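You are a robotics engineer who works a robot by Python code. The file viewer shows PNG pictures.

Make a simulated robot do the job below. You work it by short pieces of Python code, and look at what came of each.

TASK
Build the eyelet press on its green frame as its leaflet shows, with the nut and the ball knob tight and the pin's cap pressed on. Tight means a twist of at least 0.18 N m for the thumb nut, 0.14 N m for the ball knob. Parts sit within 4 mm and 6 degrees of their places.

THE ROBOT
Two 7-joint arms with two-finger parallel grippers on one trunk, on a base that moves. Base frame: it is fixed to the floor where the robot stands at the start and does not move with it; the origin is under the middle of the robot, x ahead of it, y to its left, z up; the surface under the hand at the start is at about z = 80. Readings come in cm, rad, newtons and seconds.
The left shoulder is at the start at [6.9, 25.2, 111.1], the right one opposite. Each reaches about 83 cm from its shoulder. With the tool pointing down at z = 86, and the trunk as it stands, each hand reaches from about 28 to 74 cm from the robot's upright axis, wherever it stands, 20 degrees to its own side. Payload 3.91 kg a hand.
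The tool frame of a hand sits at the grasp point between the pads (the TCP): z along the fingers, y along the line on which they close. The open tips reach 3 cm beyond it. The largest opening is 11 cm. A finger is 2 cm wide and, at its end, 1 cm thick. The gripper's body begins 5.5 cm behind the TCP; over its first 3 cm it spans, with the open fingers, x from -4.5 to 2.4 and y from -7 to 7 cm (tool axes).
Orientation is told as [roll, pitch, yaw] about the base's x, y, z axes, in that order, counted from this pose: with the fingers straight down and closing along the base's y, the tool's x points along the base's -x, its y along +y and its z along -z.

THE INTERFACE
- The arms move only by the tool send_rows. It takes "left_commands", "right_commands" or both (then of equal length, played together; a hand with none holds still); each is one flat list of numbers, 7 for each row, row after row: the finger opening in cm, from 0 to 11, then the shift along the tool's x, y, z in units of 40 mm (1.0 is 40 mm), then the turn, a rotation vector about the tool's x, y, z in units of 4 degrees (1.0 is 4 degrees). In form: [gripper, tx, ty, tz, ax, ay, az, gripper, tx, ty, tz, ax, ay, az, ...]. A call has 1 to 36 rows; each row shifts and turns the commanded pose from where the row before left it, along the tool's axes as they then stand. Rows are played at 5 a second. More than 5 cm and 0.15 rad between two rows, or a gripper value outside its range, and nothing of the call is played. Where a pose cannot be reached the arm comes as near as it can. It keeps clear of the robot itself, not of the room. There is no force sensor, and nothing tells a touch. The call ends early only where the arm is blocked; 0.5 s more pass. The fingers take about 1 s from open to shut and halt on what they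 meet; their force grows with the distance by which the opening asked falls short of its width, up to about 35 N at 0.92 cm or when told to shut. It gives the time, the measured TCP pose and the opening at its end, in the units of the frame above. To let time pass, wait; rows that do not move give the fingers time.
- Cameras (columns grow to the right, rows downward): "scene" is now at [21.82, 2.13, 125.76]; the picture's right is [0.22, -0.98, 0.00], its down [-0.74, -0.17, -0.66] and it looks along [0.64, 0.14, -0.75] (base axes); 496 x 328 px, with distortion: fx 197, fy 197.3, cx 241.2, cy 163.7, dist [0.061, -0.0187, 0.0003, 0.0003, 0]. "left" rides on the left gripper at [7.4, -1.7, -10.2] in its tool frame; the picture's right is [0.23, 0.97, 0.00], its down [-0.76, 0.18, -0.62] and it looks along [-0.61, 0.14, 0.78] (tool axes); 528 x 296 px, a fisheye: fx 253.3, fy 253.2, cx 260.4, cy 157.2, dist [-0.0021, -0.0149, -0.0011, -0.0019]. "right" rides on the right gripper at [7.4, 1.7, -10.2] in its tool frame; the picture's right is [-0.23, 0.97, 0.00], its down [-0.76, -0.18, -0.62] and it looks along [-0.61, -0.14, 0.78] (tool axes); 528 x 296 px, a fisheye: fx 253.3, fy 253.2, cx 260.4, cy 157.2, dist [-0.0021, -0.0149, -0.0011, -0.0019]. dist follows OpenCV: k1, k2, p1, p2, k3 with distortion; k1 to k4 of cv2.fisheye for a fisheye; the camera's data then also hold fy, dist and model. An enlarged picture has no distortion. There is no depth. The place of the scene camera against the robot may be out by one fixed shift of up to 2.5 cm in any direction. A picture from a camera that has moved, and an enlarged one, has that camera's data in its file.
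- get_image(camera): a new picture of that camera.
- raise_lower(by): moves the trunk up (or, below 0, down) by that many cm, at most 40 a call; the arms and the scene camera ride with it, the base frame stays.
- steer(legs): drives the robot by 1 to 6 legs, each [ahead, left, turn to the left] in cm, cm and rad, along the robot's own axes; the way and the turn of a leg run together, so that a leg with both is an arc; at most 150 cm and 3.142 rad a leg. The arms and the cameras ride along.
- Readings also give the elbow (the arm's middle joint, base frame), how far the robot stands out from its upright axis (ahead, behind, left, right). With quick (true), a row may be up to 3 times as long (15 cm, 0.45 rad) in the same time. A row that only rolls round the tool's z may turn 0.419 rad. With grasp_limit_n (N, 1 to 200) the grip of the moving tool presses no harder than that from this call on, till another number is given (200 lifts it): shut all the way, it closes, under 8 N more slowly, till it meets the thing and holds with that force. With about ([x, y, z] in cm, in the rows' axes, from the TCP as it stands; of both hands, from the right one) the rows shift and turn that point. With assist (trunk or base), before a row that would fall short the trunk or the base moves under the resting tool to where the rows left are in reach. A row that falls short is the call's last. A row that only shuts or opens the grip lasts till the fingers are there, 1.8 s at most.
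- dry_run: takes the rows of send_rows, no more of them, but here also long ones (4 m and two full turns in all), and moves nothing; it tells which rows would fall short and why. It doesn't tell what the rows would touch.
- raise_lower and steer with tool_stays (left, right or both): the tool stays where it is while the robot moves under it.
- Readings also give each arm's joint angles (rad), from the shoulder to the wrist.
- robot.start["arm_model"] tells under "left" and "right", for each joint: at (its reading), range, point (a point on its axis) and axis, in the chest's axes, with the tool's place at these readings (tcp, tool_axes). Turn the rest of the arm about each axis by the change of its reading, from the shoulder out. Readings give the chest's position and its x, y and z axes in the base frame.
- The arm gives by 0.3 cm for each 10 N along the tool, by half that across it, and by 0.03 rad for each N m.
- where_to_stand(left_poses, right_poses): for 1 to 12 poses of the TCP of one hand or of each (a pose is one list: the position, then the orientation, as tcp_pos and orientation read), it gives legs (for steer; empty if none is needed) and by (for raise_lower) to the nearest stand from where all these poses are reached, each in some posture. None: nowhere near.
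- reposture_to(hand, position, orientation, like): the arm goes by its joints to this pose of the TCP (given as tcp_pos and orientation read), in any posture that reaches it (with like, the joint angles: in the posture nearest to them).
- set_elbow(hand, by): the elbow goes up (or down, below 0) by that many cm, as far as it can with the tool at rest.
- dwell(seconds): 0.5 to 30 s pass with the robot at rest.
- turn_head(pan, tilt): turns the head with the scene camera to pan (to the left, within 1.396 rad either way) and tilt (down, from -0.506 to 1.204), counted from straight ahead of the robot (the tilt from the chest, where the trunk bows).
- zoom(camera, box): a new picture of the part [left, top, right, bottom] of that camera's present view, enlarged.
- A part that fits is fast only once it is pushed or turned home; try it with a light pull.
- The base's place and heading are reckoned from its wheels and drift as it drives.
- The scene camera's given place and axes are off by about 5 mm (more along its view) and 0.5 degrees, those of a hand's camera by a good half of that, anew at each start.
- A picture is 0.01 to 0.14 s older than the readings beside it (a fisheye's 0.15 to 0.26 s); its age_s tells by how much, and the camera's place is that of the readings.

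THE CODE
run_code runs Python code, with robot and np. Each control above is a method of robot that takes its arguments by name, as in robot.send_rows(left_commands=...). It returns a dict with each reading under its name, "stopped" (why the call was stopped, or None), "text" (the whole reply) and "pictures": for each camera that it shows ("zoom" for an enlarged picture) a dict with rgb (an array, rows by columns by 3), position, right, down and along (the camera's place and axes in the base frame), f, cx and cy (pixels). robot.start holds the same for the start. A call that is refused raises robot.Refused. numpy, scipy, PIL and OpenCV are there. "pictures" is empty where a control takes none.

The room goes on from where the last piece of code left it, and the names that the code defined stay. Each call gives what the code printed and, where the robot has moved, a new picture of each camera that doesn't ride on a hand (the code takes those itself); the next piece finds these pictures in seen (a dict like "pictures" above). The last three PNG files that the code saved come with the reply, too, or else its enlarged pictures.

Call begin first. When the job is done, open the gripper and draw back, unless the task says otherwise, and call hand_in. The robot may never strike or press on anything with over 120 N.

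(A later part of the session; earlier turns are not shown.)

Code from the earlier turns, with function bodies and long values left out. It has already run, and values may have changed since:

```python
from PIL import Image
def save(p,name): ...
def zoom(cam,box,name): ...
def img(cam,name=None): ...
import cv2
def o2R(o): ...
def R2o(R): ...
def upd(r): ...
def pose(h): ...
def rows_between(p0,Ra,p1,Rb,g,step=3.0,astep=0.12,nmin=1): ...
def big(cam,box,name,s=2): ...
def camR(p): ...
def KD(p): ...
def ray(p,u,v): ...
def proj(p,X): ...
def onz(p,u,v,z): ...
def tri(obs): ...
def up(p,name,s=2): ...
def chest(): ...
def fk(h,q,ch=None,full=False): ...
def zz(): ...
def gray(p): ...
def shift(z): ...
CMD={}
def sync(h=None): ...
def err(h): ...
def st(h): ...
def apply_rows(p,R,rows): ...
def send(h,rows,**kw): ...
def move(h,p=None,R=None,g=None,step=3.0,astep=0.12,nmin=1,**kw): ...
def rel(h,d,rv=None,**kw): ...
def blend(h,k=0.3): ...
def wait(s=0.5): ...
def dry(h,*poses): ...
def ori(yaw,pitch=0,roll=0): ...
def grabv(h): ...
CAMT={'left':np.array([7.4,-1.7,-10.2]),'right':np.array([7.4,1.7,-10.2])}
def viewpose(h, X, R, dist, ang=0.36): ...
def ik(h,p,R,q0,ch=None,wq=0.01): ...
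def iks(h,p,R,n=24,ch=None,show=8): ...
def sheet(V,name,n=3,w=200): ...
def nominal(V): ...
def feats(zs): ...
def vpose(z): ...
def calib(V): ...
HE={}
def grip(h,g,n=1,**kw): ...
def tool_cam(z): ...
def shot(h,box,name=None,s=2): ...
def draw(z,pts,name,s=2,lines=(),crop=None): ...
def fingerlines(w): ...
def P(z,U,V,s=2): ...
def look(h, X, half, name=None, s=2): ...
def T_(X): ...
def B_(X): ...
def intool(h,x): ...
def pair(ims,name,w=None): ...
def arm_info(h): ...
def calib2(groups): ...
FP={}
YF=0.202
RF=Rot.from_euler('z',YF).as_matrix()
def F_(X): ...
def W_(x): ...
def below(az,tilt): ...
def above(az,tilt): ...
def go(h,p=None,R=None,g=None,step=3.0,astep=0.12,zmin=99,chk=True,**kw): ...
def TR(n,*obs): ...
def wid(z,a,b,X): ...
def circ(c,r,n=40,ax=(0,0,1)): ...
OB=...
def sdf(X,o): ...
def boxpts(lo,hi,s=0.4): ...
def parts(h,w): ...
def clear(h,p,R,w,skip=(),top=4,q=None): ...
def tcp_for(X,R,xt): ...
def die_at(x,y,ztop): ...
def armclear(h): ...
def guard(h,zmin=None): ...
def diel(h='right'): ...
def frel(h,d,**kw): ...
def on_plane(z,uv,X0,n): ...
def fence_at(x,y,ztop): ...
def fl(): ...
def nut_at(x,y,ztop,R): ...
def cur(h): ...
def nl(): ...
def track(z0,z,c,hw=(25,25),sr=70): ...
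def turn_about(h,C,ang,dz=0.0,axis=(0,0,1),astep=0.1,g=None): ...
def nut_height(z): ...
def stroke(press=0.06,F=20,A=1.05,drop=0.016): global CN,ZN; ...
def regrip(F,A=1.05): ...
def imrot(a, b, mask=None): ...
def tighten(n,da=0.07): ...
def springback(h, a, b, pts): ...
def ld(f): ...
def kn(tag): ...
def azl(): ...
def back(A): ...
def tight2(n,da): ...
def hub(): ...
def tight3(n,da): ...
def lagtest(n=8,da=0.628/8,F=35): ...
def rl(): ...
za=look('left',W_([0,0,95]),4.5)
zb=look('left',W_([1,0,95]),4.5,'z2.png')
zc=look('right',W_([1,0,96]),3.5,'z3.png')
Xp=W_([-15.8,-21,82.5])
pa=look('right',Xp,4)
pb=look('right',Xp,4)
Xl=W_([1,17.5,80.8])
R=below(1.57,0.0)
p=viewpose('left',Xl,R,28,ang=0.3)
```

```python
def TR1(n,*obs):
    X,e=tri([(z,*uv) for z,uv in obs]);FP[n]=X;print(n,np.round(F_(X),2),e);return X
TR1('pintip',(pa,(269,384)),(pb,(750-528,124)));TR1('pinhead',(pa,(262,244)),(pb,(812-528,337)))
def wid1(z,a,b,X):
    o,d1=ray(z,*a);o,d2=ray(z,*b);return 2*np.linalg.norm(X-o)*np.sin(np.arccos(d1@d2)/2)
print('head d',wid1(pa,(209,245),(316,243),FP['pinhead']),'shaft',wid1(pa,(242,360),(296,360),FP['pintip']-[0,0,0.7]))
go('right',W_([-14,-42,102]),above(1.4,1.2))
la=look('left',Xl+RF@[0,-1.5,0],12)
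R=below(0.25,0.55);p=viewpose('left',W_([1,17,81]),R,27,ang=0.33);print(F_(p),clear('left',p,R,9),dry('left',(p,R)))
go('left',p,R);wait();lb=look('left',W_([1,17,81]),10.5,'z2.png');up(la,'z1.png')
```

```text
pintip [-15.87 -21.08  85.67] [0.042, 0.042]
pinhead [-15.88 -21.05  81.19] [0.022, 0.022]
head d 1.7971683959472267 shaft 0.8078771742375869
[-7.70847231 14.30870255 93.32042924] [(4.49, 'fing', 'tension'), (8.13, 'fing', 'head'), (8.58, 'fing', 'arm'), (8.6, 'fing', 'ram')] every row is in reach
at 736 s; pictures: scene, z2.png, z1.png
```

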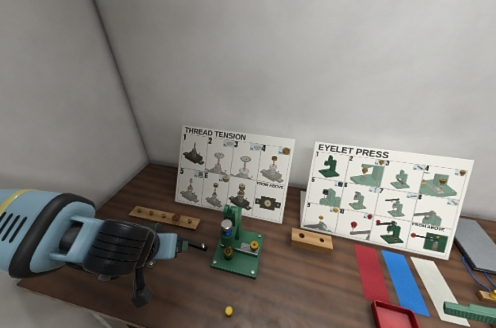

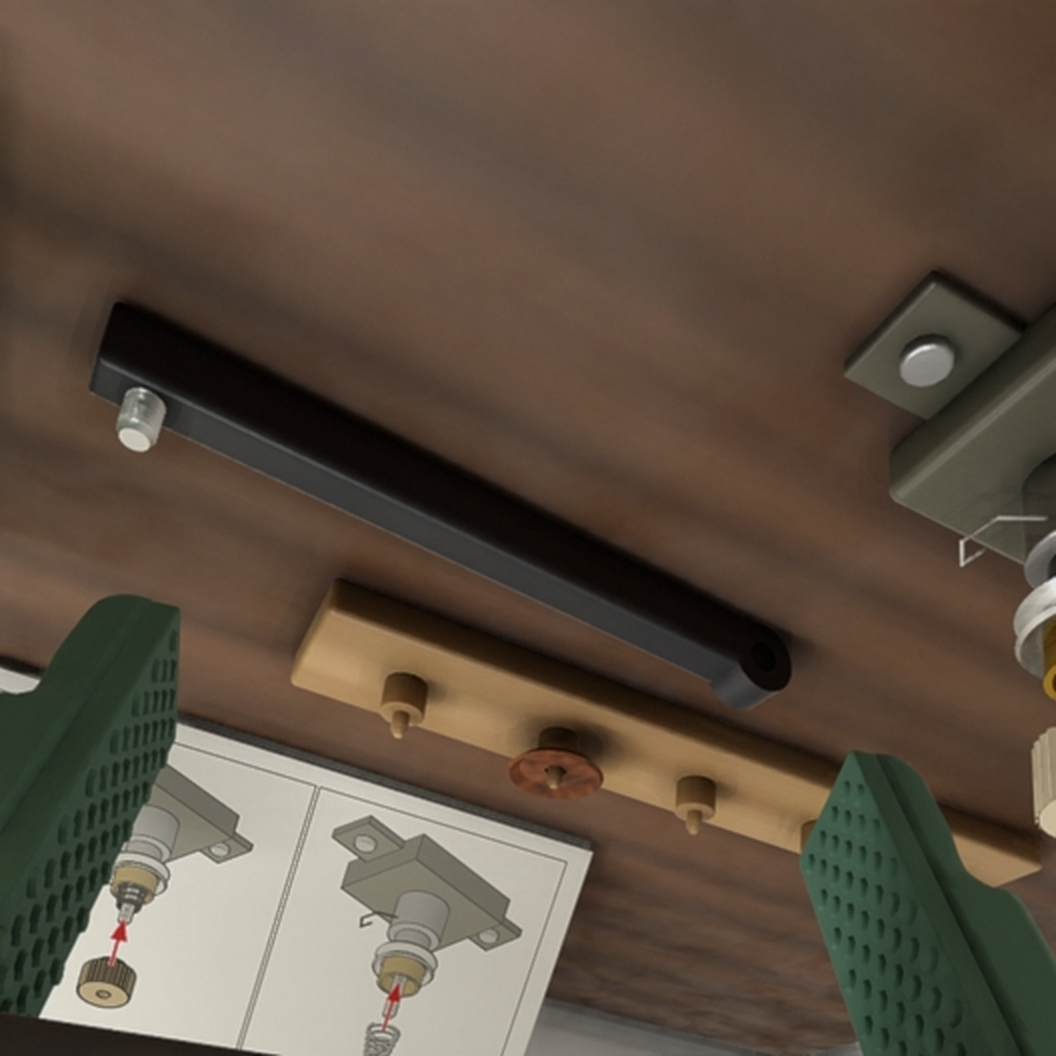

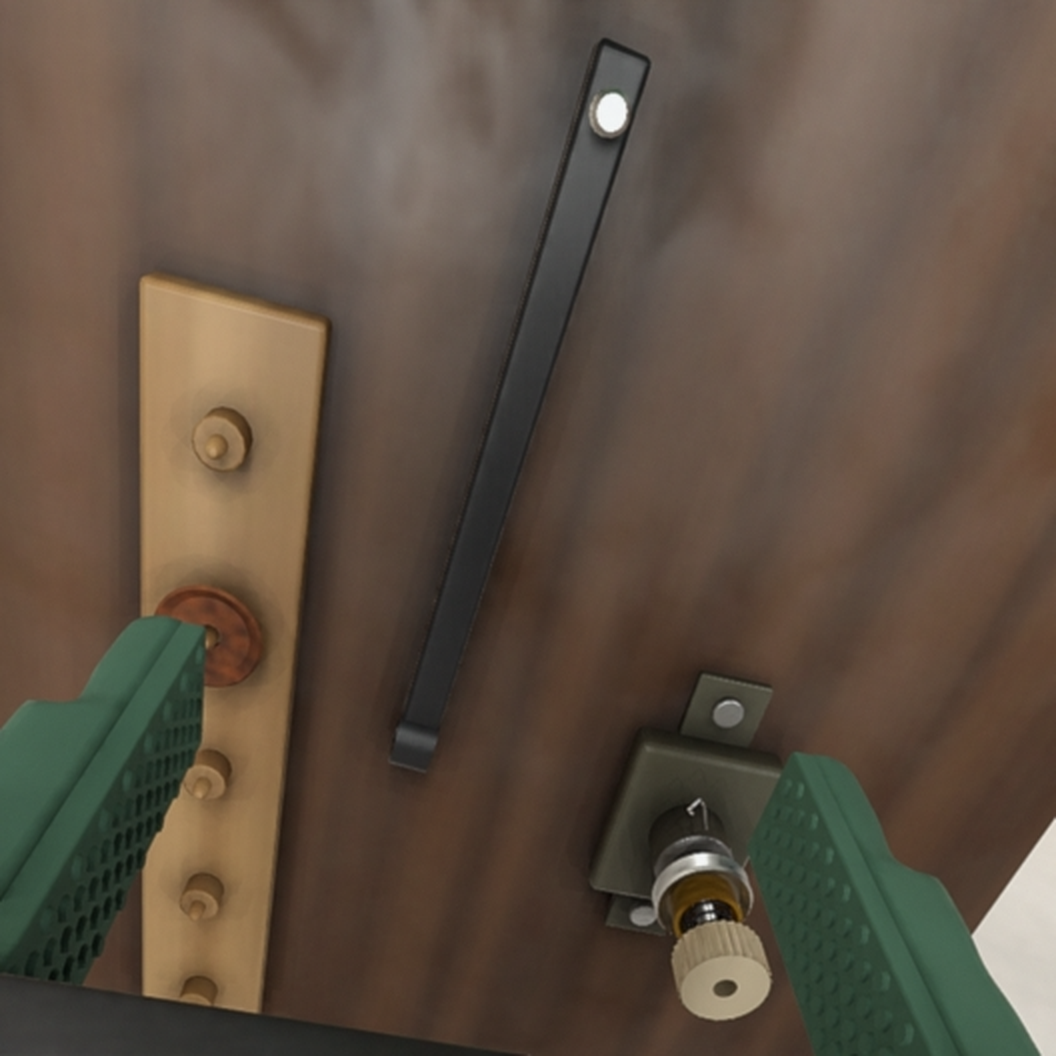

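```python
TR('lstud',(la,(610,113)),(lb,(135,437)))
TR('lcorner',(la,(604,42)),(lb,(91,389)))
TR('ljunc',(la,(404,719)),(lb,(711,681)))
A_=onz(*P(la,625,55),FP['lcorner'][2]);B2=onz(*P(la,423,722),FP['ljunc'][2]);ul=B2-A_;ul[2]=0;ul/=np.linalg.norm(ul);nl_=np.array([ul[1],-ul[0],0]);azL=np.arctan2(ul[1],ul[0])-YF
print(F_(A_),F_(B2),azL,'width',np.linalg.norm(onz(*P(la,511,370),81.55)-onz(*P(la,549,382),81.55)))
def PU(U,V,s=2): return ((U+0.5)/s-0.5,(V+0.5)/s-0.5)
EYE=on_plane(lb,PU(764,657),A_-0.5*nl_,nl_)+0.5*nl_;print('eye',F_(EYE),(EYE-A_)@ul,(FP['lstud']-EYE)@ul,(FP['lstud']-EYE)@nl_)
for uv in ((791,668),(772,692),(760,624),(752,655),(776,660),(118,303),(101,352),(700,606),(690,645)): X=on_plane(lb,PU(*uv),A_-0.5*nl_,nl_);print(uv,round((X-EYE)@ul,2),round(X[2],2))
# hand-over plan
PIN=FP['pinhead'][:2]
Rl=below(np.pi/2,0);pgp=np.r_[PIN,83.3+3]
Hc=W_([-12,-8,108]);RL=above(-np.pi/2,np.pi/2);RR=above(np.pi/2,np.pi/2)
print(dry('left',(W_([-8,8,104]),below(0.8,0.1)),(pgp+[0,0,16],Rl),(pgp,Rl),(pgp+[0,0,18],Rl),(Hc+RF@[0,6,0],RL)))
print(dry('right',(Hc+RF@[0,-12,0],RR),(Hc+RF@[0,-2,0],RR)))
```

```text
lstud [ 1.11  8.51 82.44] [0.045, 0.045]
lcorner [ 1.47  7.45 81.45] [0.041, 0.041]
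ljunc [ 2.95 23.5  81.45] [0.031, 0.031]
[ 1.00017971  7.58275402 81.44561438] [ 2.36528778 23.50201953 81.45478074] 1.4852536428698961 width 0.9552815904132282
eye [ 2.44043231 24.37832055 80.87329732] 16.857205658701982 -15.922001082978996 0.031294963241346146
(791, 668) 0.95 80.8
(772, 692) 0.33 81.82
(760, 624) -0.19 79.92
(752, 655) -0.41 80.99
(776, 660) 0.41 80.78
(118, 303) -16.98 80.02
(101, 352) -17.0 81.33
(700, 606) -2.19 80.29
(690, 645) -2.42 81.58
every row is in reach
every row is in reach
at 736 s; pictures: scene
```

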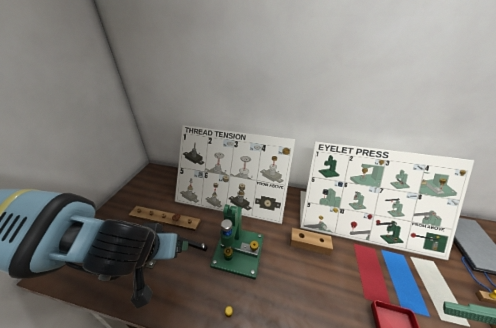

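```python
go('left',W_([-8,8,104]),below(0.8,0.1),g=2.4);go('left',pgp+[0,0,14],Rl);go('left',pgp+[0,0,3],step=2);wait();st('left')
z=look('left',FP['pintip']-[0,0,2],3.5);draw(z,[FP['pintip']],'z1.png',s=1.5,lines=[circ(FP['pinhead'],0.9)])
```

```text
L pos [44.98  0.21 89.17] err [-0.07 -0.04 -0.1 ] [ 0.001 -0.002 -0.003] grip 2.39 q [ 1.79 -0.04 -1.86  1.78 -1.74  1.32  0.29] elb [ 45.  30. 117.] t 743.2
at 743 s; pictures: scene, z1.png
```

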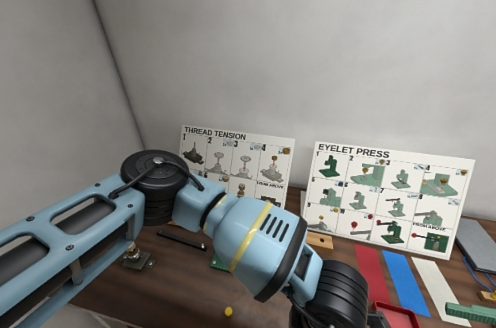

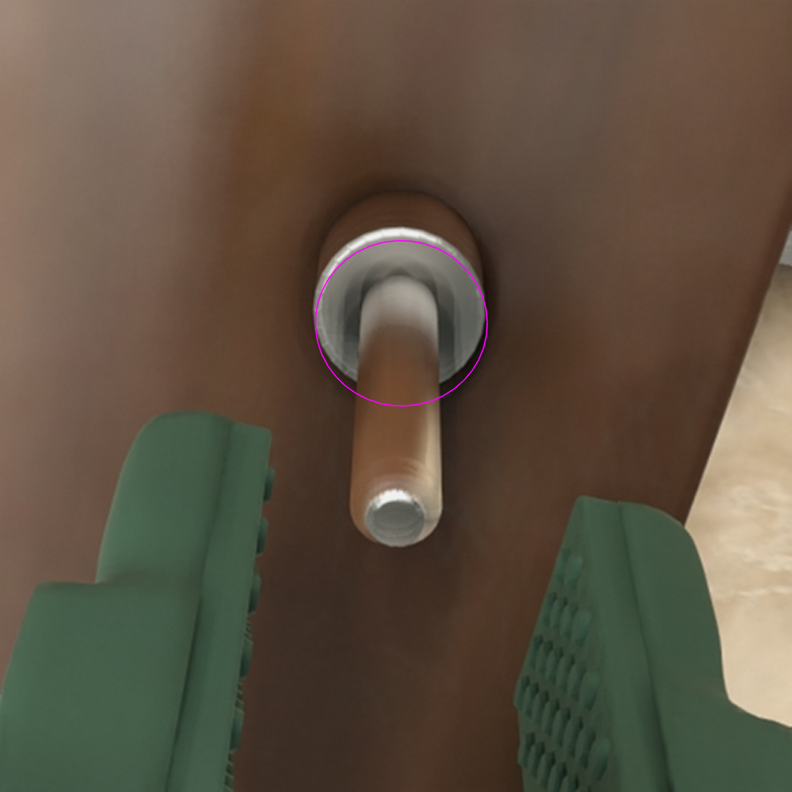

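```python
move('left',pgp+RF@[0,-0.13,0],step=0.8);wait();grip('left',1.3,1);print(grip('left',0,2,grasp_limit_n=20));wait();pgl=cur('left')
za=look('left',intool('left',[0,0,3.5]),3)
go('left',CMD['left'][0]+[0,0,18],step=2);del OB['pin']
go('left',Hc+RF@[0,6,0],RL);st('left')
go('right',Hc+RF@[0,-10,0],RR,g=2.8);wait();st('right')
zb=look('left',intool('left',[0,0,3.5]),3);zc=look('right',intool('left',[0,0,5]),3);pair([za,zb,zc],'z1.png')
```

```text
0.65
L pos [ 45.01  19.8  108.01] err [-0.03  0.05  0.01] [-0.    -0.001  0.004] grip 0.65 q [ 0.89  1.08 -0.85  2.22 -0.58  0.61 -1.43] elb [ 17.  57. 107.] t 754.1
R pos [ 48.25   4.16 107.97] err [-0.03  0.09 -0.02] [-0.006  0.001 -0.001] grip 2.86 q [ 1.02  0.94 -1.01  2.23 -0.78  0.47 -1.25] elb [ 42. -44. 105.] t 757.4
at 757 s; pictures: scene, z1.png
```

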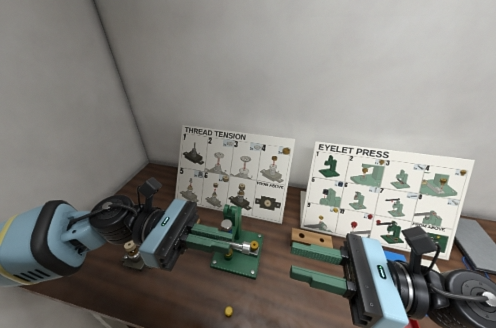

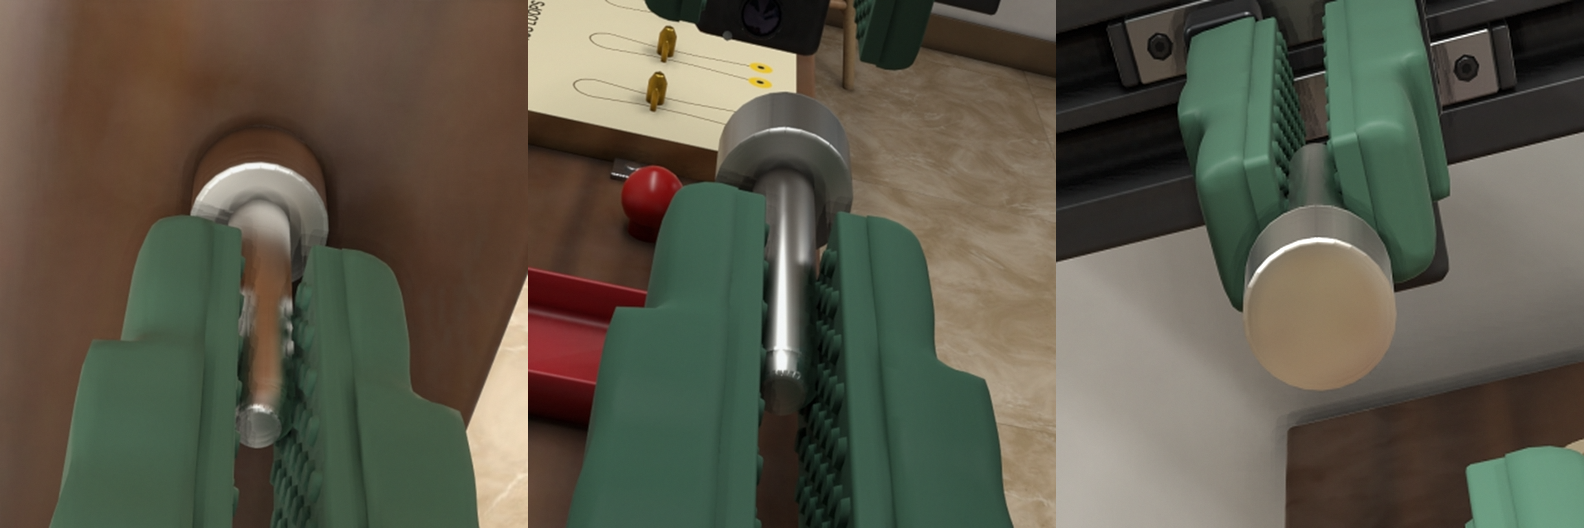

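```python
pl_,Rl_=cur('left');zrear=pgl[0][2]-80.05
Xr=on_plane(zc,(263,313),pl_+Rl_@[0,0,zrear],Rl_[:,2]);print('rear',F_(Xr),'in left tool',Rl_.T@(Xr-pl_))
Xfc=on_plane(zb,(784-528,186),pl_+Rl_@[0,0,zrear-1.15],Rl_[:,2]);print('front',Rl_.T@(Xfc-pl_))
tgt=Xr+RF@[0,0.95,0]-RR@[0,0,3]
go('right',tgt-RF@[0,2.0,0],RR,step=1);wait();st('right')
zc=look('right',Xr,2.6);zs=look('scene',Xr,6);pr_,Rr_=cur('right')
draw(zc,[Xr],'z1.png',s=1.5,lines=[circ(Xr,0.9,ax=RF[:,1]),circ(pr_+Rr_@[0,0,4.05],0.9,ax=RF[:,1])]);save(zs,'z2.png')
```

```text
rear [-11.92246009  -8.21175252 107.94700511] in left tool [-0.05452702 -0.0758892   6.243     ]
front [ 0.11904368 -0.053012    5.093     ]
R pos [ 47.2    9.67 107.91] err [ 0.01 -0.02 -0.03] [-0.003 -0.004  0.002] grip 2.86 q [ 1.18  0.8  -1.2   2.21 -0.93  0.33 -1.11] elb [ 46. -39. 105.] t 759.5
at 760 s; pictures: scene, z1.png, z2.png
```

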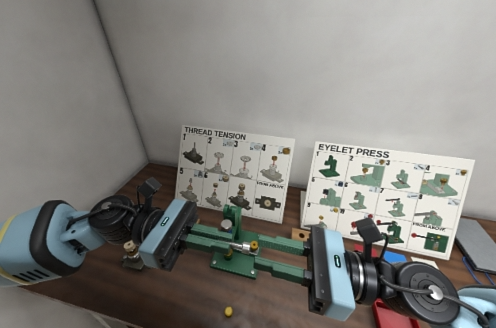

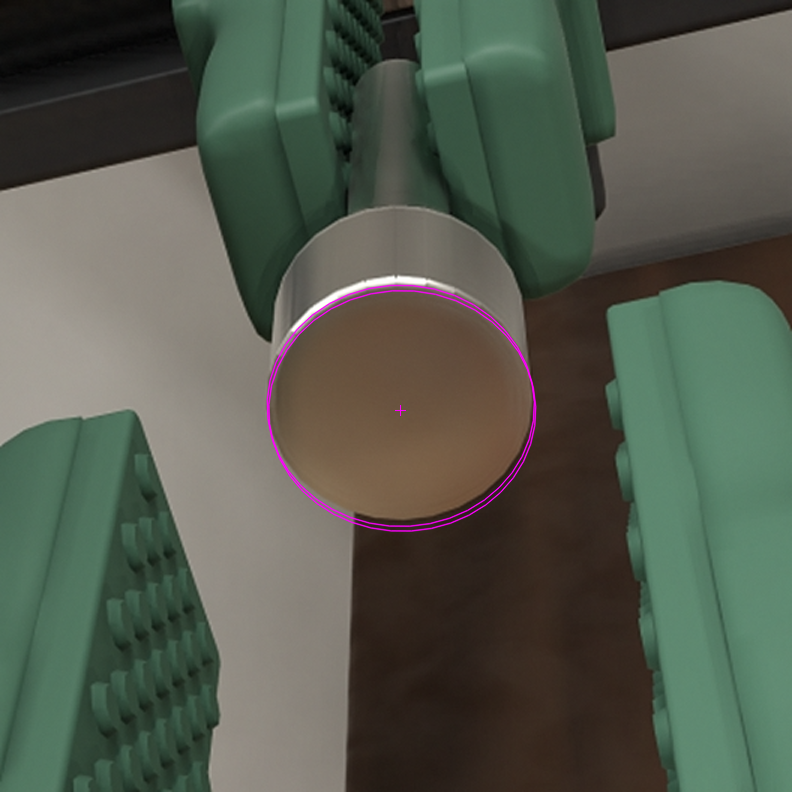

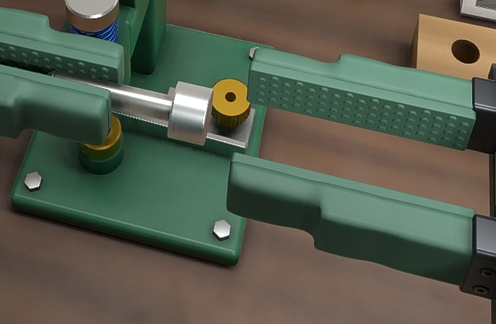

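```python
frel('right',[0,2.03,0.05],step=0.5);wait();za=look('scene',Xr,5)
print(grip('right',0,2,grasp_limit_n=35));wait();st('right')
grip('left',2.6,2);frel('left',[0,7,0],step=1);wait()
zb=look('right',intool('right',[0,0,4.5]),2.8);zc=look('left',intool('right',[0,0,5]),3);pair([za,zb,zc],'z1.png')
```

```text
1.62
R pos [ 46.79  11.64 107.93] err [ 0.   -0.04 -0.06] [-0.003 -0.004  0.001] grip 1.62 q [ 1.24  0.75 -1.27  2.19 -0.98  0.27 -1.05] elb [ 47. -38. 105.] t 762.7
at 766 s; pictures: scene, z1.png
```

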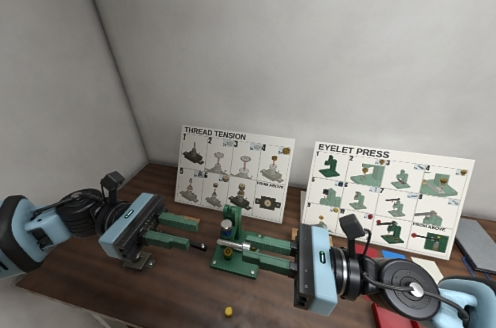

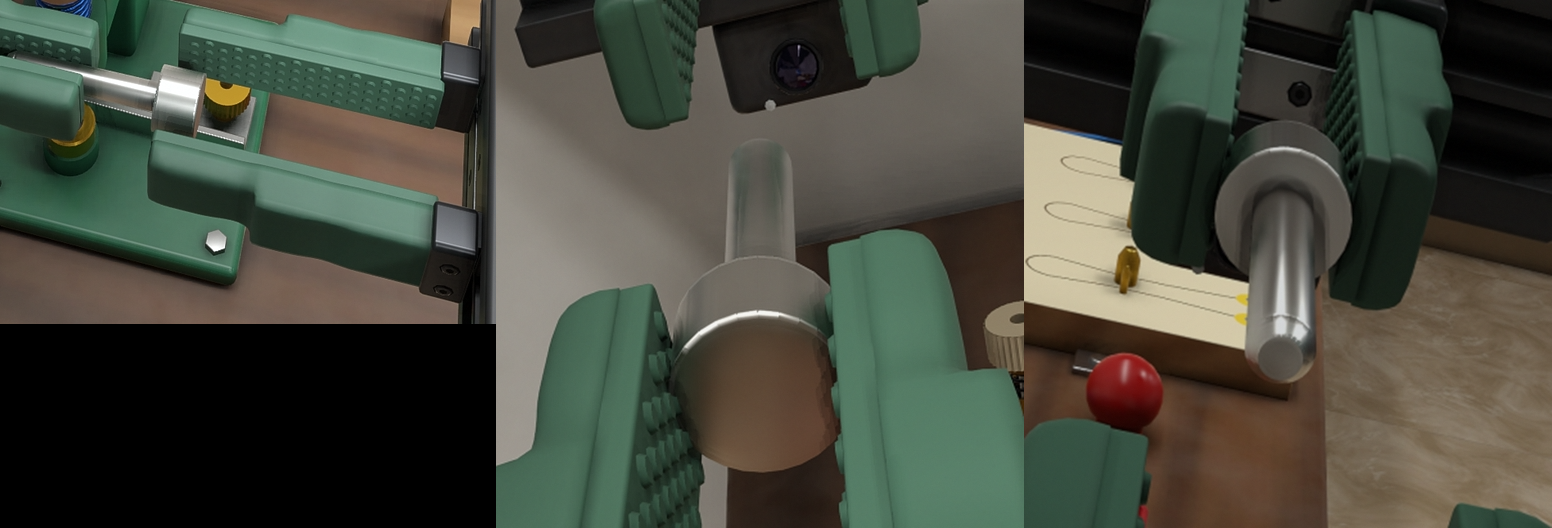

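```python
pr_,Rr_=cur('right')
def tplane(z,uv,zt,h='right'):
    p,R=cur(h);return R.T@(on_plane(z,uv,p+R@[0,0,zt],R[:,2])-p)
print('rear',tplane(zb,(260,391),2.02),'front',tplane(zc,(259,215),3.17),'tip',tplane(zc,(256,355),7.62))
def pinl(tip,rear,h='right'):
    p,R=cur(h);a=np.array(tip)-rear;a/=np.linalg.norm(a);c=p+R@np.array(rear);a=R@a
    return [circ(c+a*d,r,ax=a) for d,r in ((0,0.9),(1.15,0.9),(5.15,0.4),(5.6,0.22))]
PT=np.array([0.0,0,7.62]);PR=np.array([0.0,0,2.02])
pair([draw(zb,[],None,s=1.5,lines=pinl(PT,PR)),draw(zc,[],None,s=1.5,lines=pinl(PT,PR))],'z1.png')
go('right',W_([-4,-22,106]),RR)
go('left',W_([-8,14,106]),above(-np.pi/2,0.7),g=2.6)
Rlv=below(azL,0);Xg=EYE-ul*8.3;pgv=np.r_[Xg[:2],80.32+3];print(F_(pgv),clear('left',pgv,Rlv,2.6,skip=('table',)))
go('left',pgv+[0,0,14],Rlv);go('left',pgv+[0,0,2],step=2);wait();st('left')
z=look('left',Xg-ul*3,5);draw(z,[FP['lstud'],EYE+[0,0,1]],'z2.png',s=1.5,lines=[np.array([A_,B2])+s*0.5*nl_ for s in(1,-1)])
```

```text
rear [ 0.09482759 -0.02488311  2.02      ] front [ 0.03090692 -0.02904081  3.17      ] tip [ 0.01749137 -0.02365959  7.62      ]
[ 1.73129363 16.10866987 83.32      ] [(3.33, 'cam', 'clevis'), (3.54, 'cam', 'arm'), (3.91, 'cam', 'head'), (4.05, 'cam', 'column')]
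L pos [54.95 40.25 85.32] err [0.06 0.03 0.01] [-0.001  0.     0.001] grip 2.57 q [ 1.3   0.83 -1.24  1.65 -1.96  1.48 -0.89] elb [ 27.  54. 108.] t 773.4
at 773 s; pictures: scene, z1.png, z2.png
```

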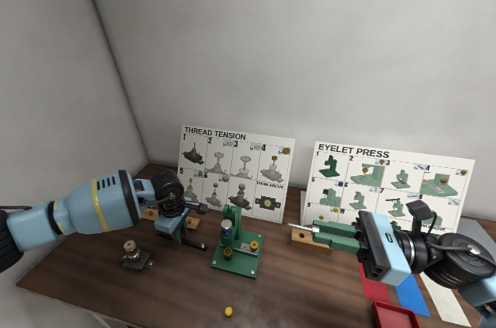

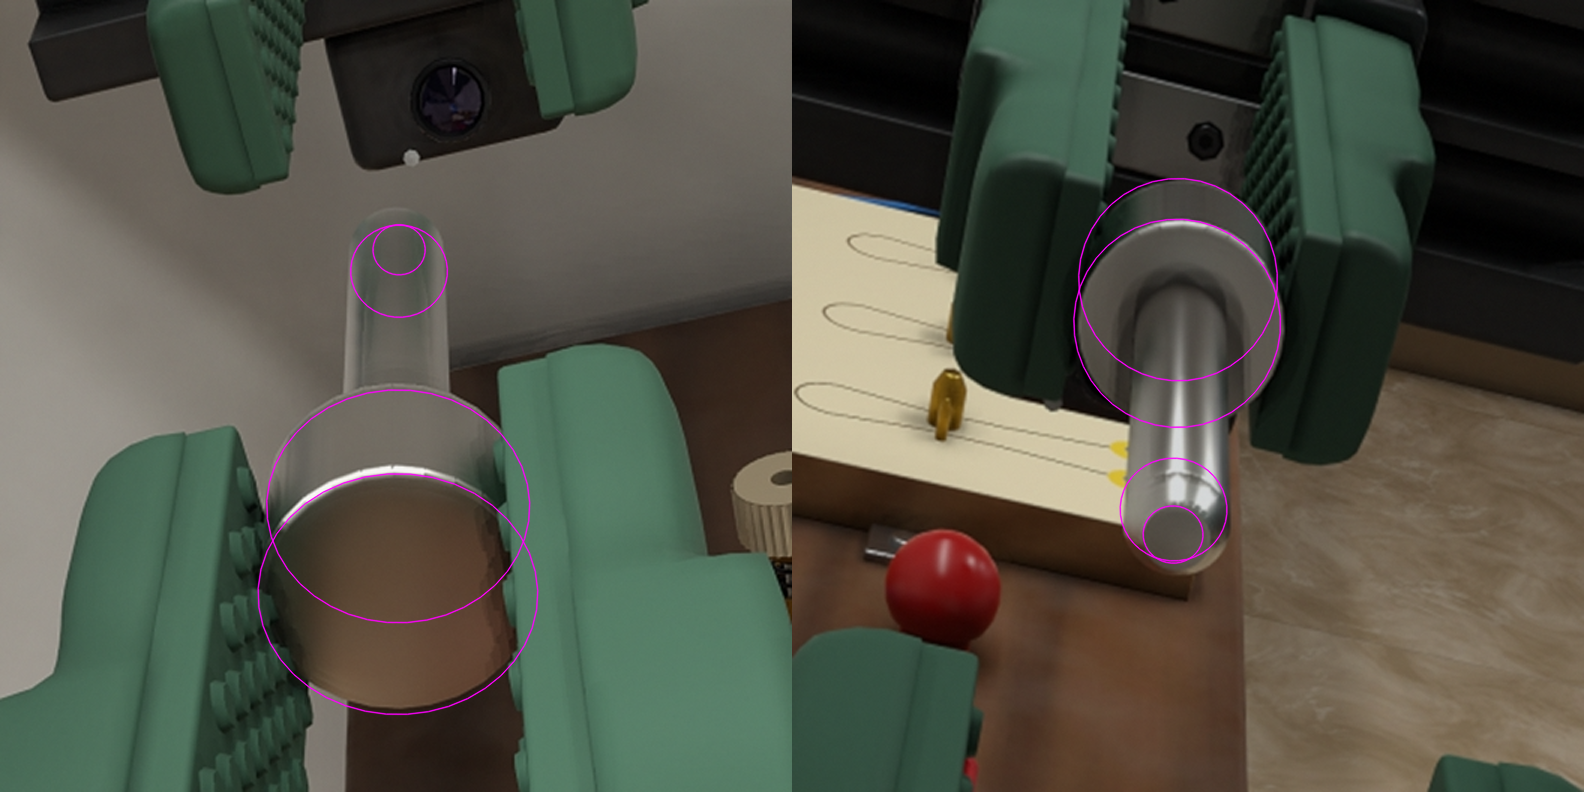

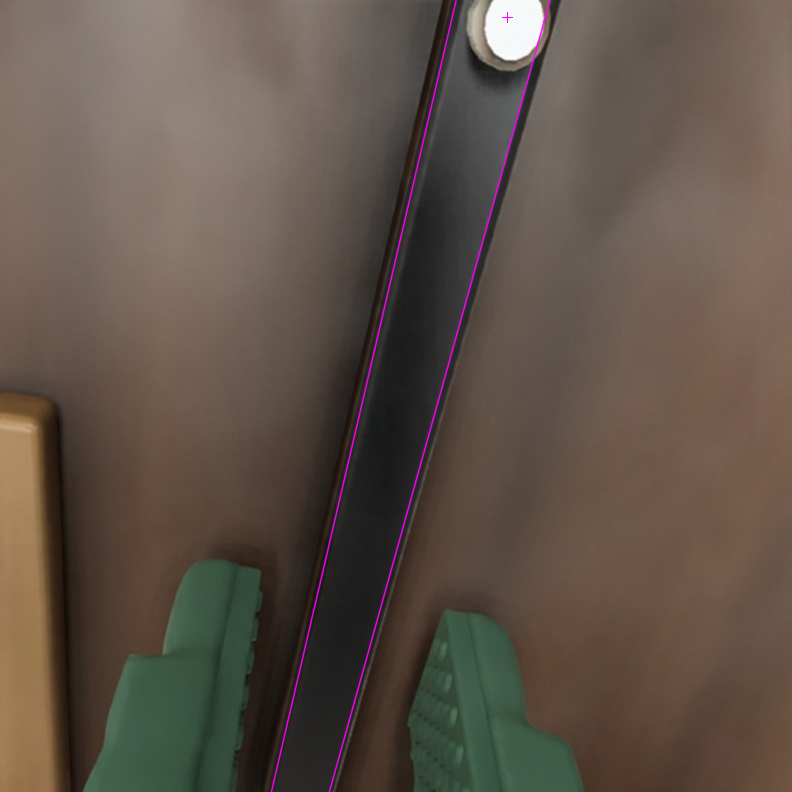

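```python
PT=np.array([0.08,-0.02,7.62]);PR=np.array([0.08,-0.02,2.02])
move('left',pgv-0.06*nl_,step=0.6);wait();print(grip('left',0,2,grasp_limit_n=35));wait();st('left')
pgl=cur('left');EYE_T=pgl[1].T@(np.r_[EYE[:2],81.0]-pgl[0]);EYE_T[1]=0;print(EYE_T)
za=shot('left',[160,0,360,200])
rel('left',[0,0,3],step=0.6);go('left',CMD['left'][0]+[0,0,19],step=2);wait()
zb=shot('left',[160,0,360,200]);pair([za,zb],'z1.png');st('left')
```

```text
1.13
L pos [54.83 40.24 83.26] err [ 0.02  0.02 -0.06] [ 0.    -0.001 -0.   ] grip 1.13 q [ 1.28  0.82 -1.25  1.62 -1.99  1.45 -0.9 ] elb [ 27.  54. 107.] t 776.4
[-8.29388917  0.          2.29872089]
L pos [ 54.94  40.19 105.3 ] err [ 0.1  -0.02 -0.02] [ 0. -0. -0.] grip 1.13 q [ 1.69  0.89 -1.19  1.78 -1.66  1.81 -0.8 ] elb [ 29.  56. 117.] t 781.3
at 781 s; pictures: scene, z1.png
```

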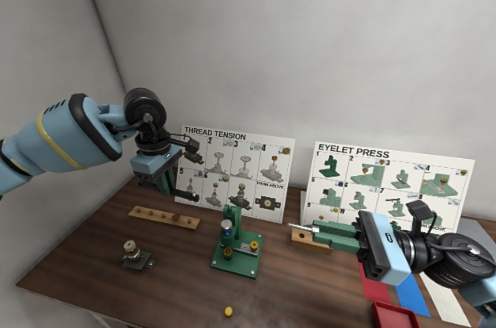

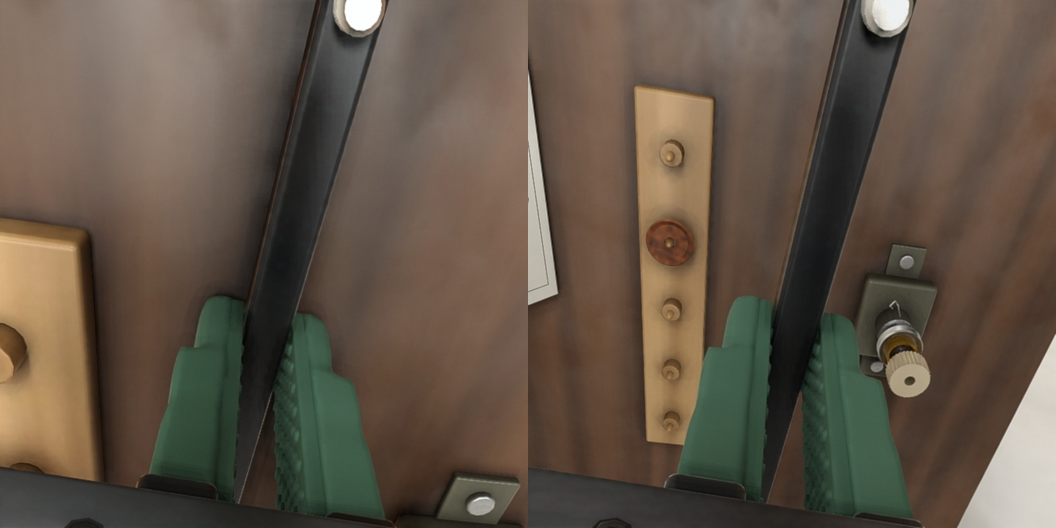

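```python
Rlp=below(0,0)
def eye_at(x,y,z,R=None): return tcp_for(W_([x,y,z]),Rlp if R is None else R,EYE_T)
go('left',W_([-6,12,106]),below(0.7,0));go('left',eye_at(3.65,0,103),Rlp);go('left',eye_at(3.65,0,100.2),step=1);wait();st('left')
R=above(np.pi/2,0.38);p=W_([8.2,0,122.5])-R@CAMT['right'];print(F_(p),clear('right',p,R,1.7),dry('right',(W_([6,-14,112]),above(np.pi/2,0.9)),(p,R)))
go('right',W_([6,-14,112]),above(np.pi/2,0.9));go('right',p,R,step=2);wait();st('right')
def ll():
    p,R=cur('left');e=p+R@EYE_T;return [circ(e+R[:,1]*s*0.6,1.0,ax=R[:,1]) for s in(1,-1)]+[circ(W_([3.65,y,97.65]),1.28,ax=RF[:,1]) for y in(-1.7,-0.67,0.67,1.7)]
z=look('right',W_([3,0,99]),3.2);draw(z,[],'z1.png',lines=ll());up(z,'z2.png')
```

```text
L pos [ 51.95  23.21 102.51] err [0.07 0.03 0.02] [-0.     0.002  0.001] grip 1.13 q [ 1.75  0.61 -1.39  1.96 -1.63  1.71 -1.79] elb [ 36.  50. 117.] t 786.5
[  6.5         -3.08872952 110.28280924] [(7.12, 'body', 'leaflets'), (7.15, 'fing', 'leaflets'), (8.21, 'fing', 'clevis'), (9.85, 'motor', 'leaflets')] every row is in reach
R pos [ 63.45  22.41 110.36] err [0.07 0.   0.09] [0.002 0.003 0.002] grip 1.62 q [ 2.02  0.04 -1.56  1.13 -1.28  1.31 -0.49] elb [ 54. -13. 125.] t 790.5
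at 791 s; pictures: scene, z1.png, z2.png
```

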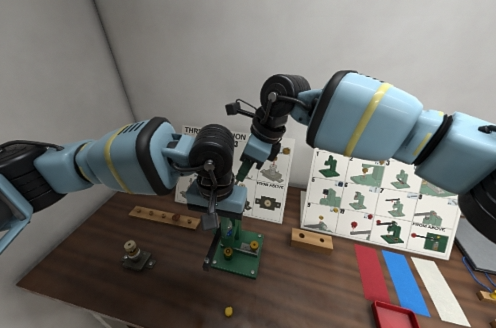

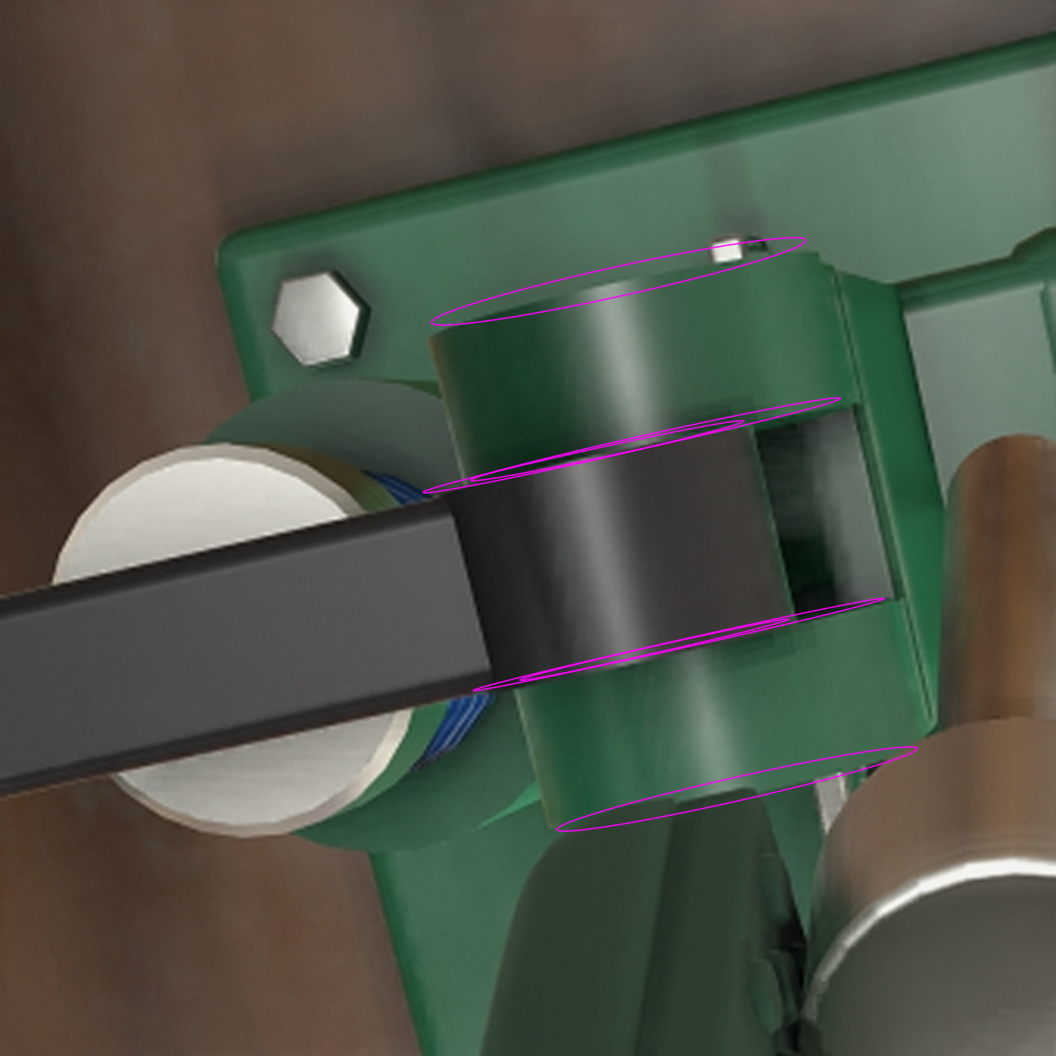

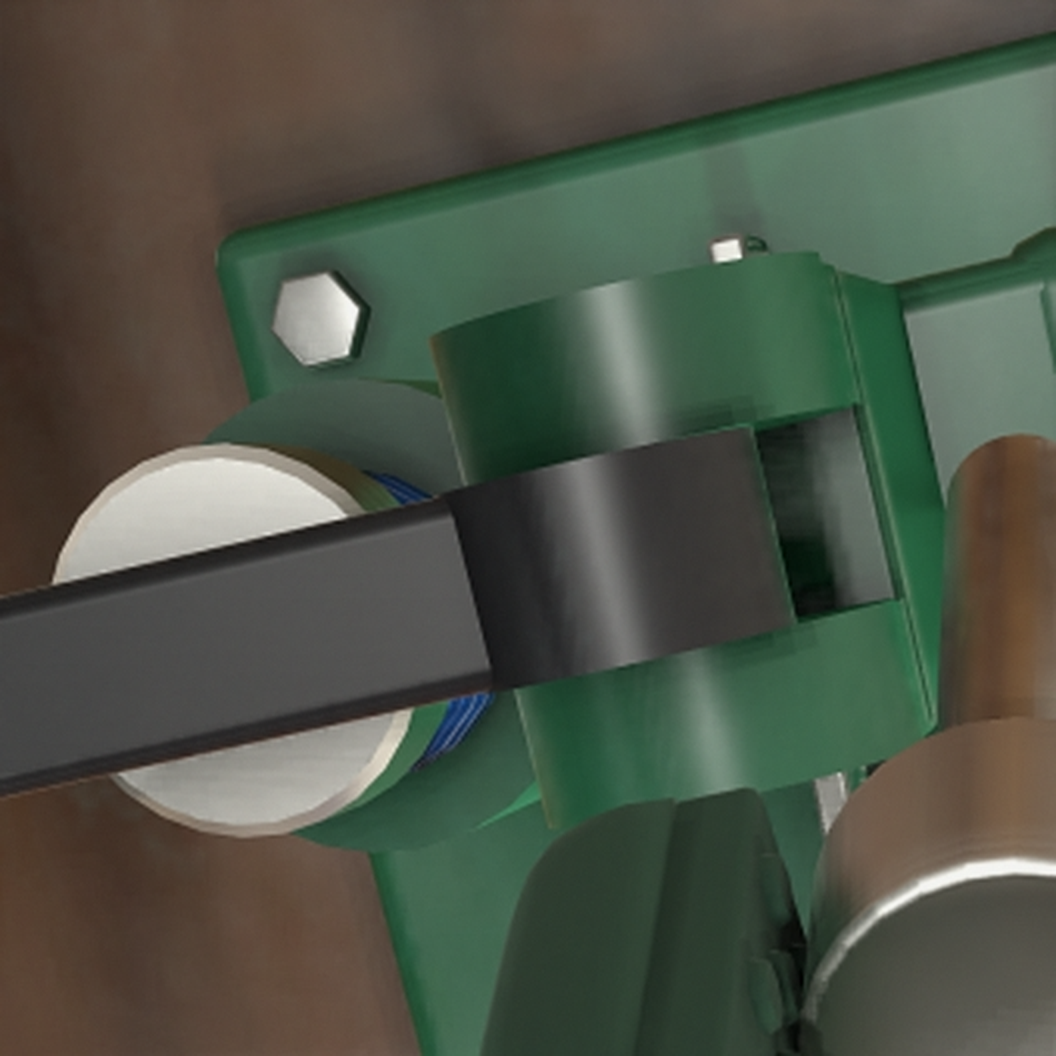

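```python
frel('left',[0,0,-1.0],step=0.2);wait();st('left');za=look('right',W_([3,0,99]),3.2)
frel('left',[0,0,-1.45],step=0.25);wait();st('left');zb=look('right',W_([3,0,99]),3.2);pair([za,zb],'z1.png')
```

```text
L pos [ 51.97  23.19 101.6 ] err [0.09 0.01 0.11] [-0.     0.002  0.001] grip 1.13 q [ 1.74  0.61 -1.4   1.96 -1.65  1.7  -1.79] elb [ 36.  50. 117.] t 792.2
L pos [ 51.91  23.17 100.03] err [ 0.03 -0.01 -0.01] [-0.     0.002  0.001] grip 1.13 q [ 1.71  0.61 -1.42  1.96 -1.68  1.68 -1.8 ] elb [ 36.  50. 116.] t 794.2
at 794 s; pictures: scene, z1.png
```

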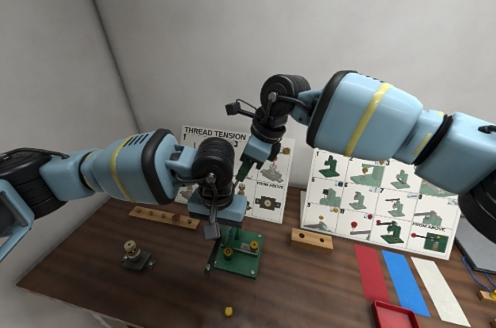

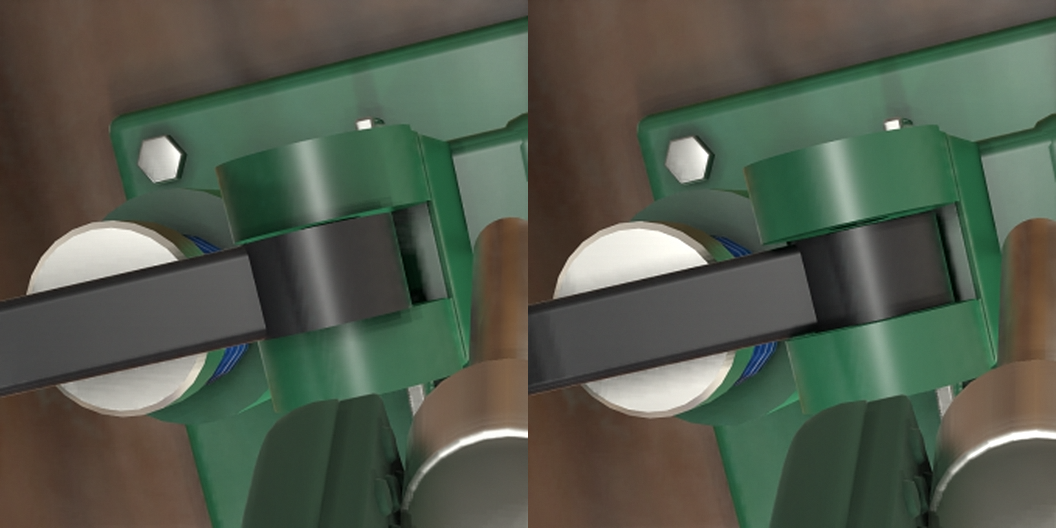

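```python
a=0.33;Rv=RF@np.array([[np.cos(a),-np.sin(a),0],[0,0,-1],[np.sin(a),np.cos(a),0]]).T
pv=W_([3.65,-25,97.65])-Rv@HE['right']['t'];print(F_(pv),clear('right',pv,Rv,1.7))
seq=[(W_([5,-15,110]),above(np.pi/2,0.9)),(W_([2,-17,102]),above(np.pi/2-0.15,1.5)),(pv,Rv)];print(dry('right',*seq))
for p,R in seq: go('right',p,R)
wait();st('right');print(armclear('right')[:2],F_(shot('right',[0,0,100,100])['position']))
z=look('right',W_([3.65,-1.7,97.65]),1.6,'z1.png')
```

```text
[ 9.73628062e-02 -1.30428074e+01  9.93718182e+01] [(8.42, 'fing', 'clevis'), (8.54, 'fing', 'ram'), (8.99, 'fing', 'spring'), (9.11, 'cam', 'leaflets')]
every row is in reach
R pos [59.19 11.31 99.33] err [ 0.06 -0.03 -0.03] [-0.001 -0.001  0.003] grip 1.62 q [ 1.14  0.7  -1.28  1.85 -0.29  0.16 -0.32] elb [ 46. -36. 102.] t 802.0
[(11.7, 'forearm', 'tray'), (13.5, 'elbow', 'frog')] [  3.69445886 -25.01898193  97.64323893]
at 802 s; pictures: scene, z1.png
```

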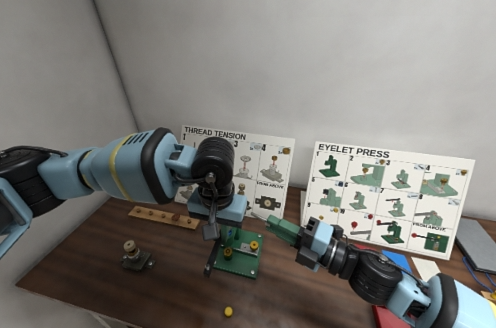

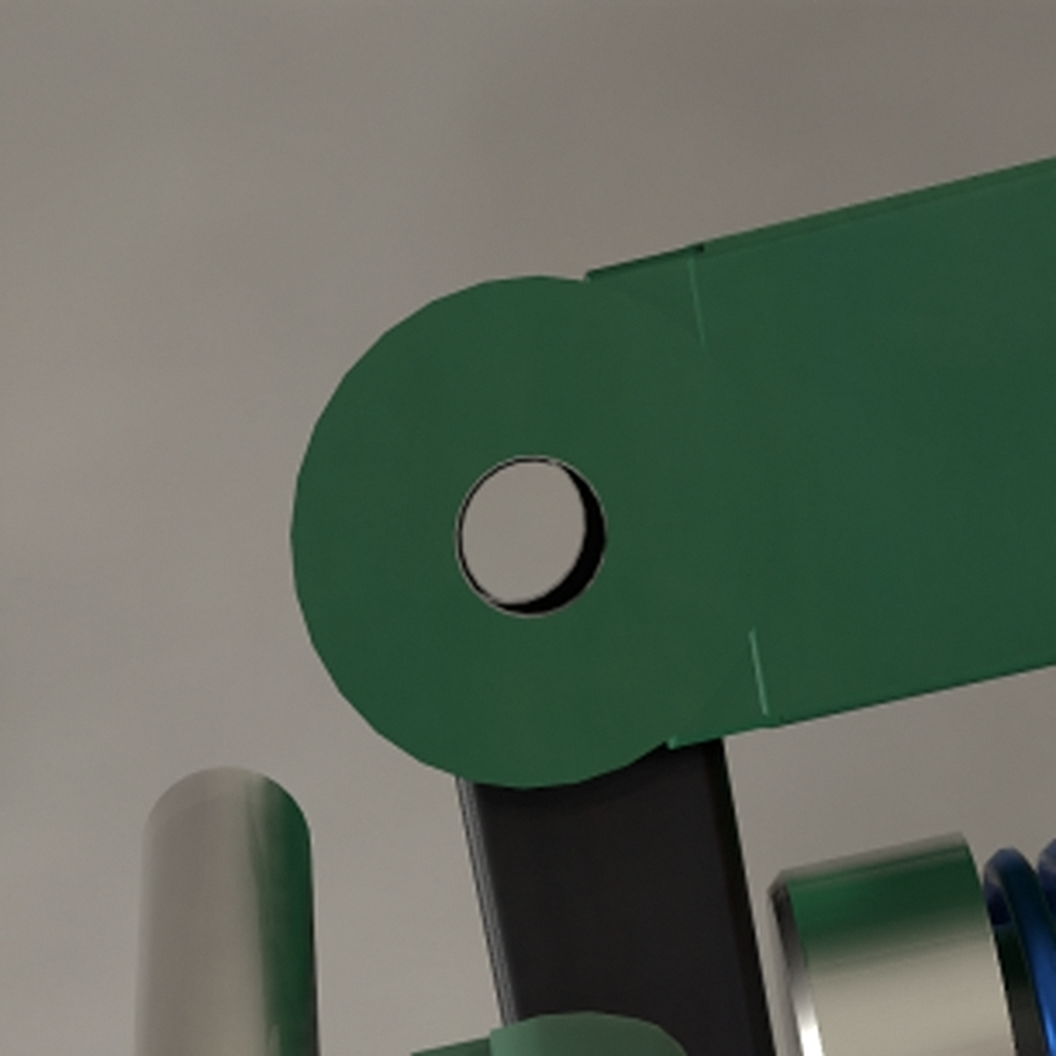

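```python
frel('left',[-0.05,0,-0.065]);wait(1.0);st('left')
z=look('right',W_([3.65,-1.7,97.65]),1.6);Image.fromarray(cv2.resize(z['rgb'][190:350,185:345],None,fx=4,fy=4,interpolation=cv2.INTER_CUBIC)).save('z1.png')
print(F_(on_plane(z,PU(531,537),W_([0,-1.7,0]),RF[:,1])))
```

```text
L pos [51.8  23.01 99.93] err [-0.03 -0.16 -0.05] [ 0.002  0.003 -0.003] grip 1.13 q [ 1.73  0.61 -1.43  1.97 -1.67  1.67 -1.8 ] elb [ 37.  50. 116.] t 803.4
[ 3.59708983 -1.7        97.69345123]
at 803 s; pictures: scene, z1.png
```

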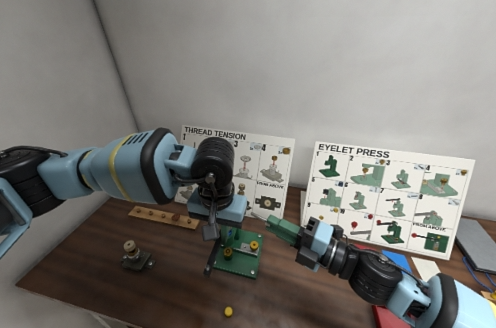

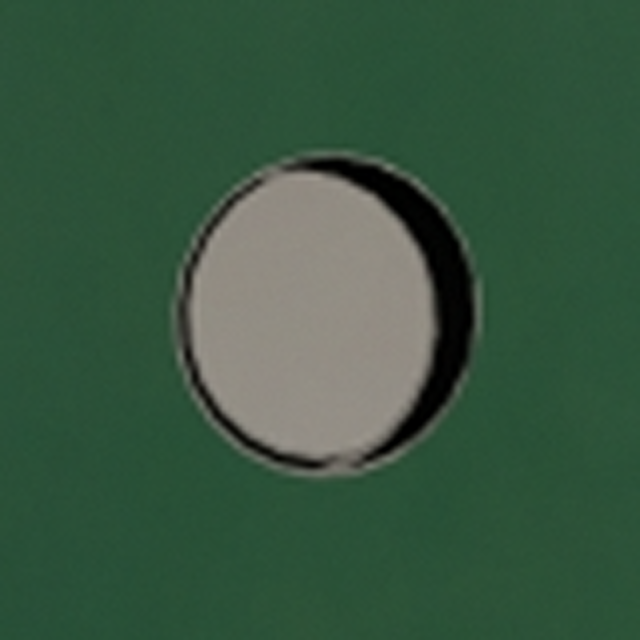

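```python
frel('left',[0,0,-0.09]);wait(1.0);st('left')
z=look('right',W_([3.65,-1.7,97.65]),1.6);Image.fromarray(cv2.resize(z['rgb'][190:350,185:345],None,fx=4,fy=4,interpolation=cv2.INTER_CUBIC)).save('z1.png')
```

```text
L pos [51.88 23.18 99.9 ] err [0.05 0.01 0.01] [ 0.002  0.003 -0.004] grip 1.13 q [ 1.73  0.61 -1.43  1.97 -1.67  1.66 -1.8 ] elb [ 36.  50. 116.] t 804.8
at 805 s; pictures: scene, z1.png
```

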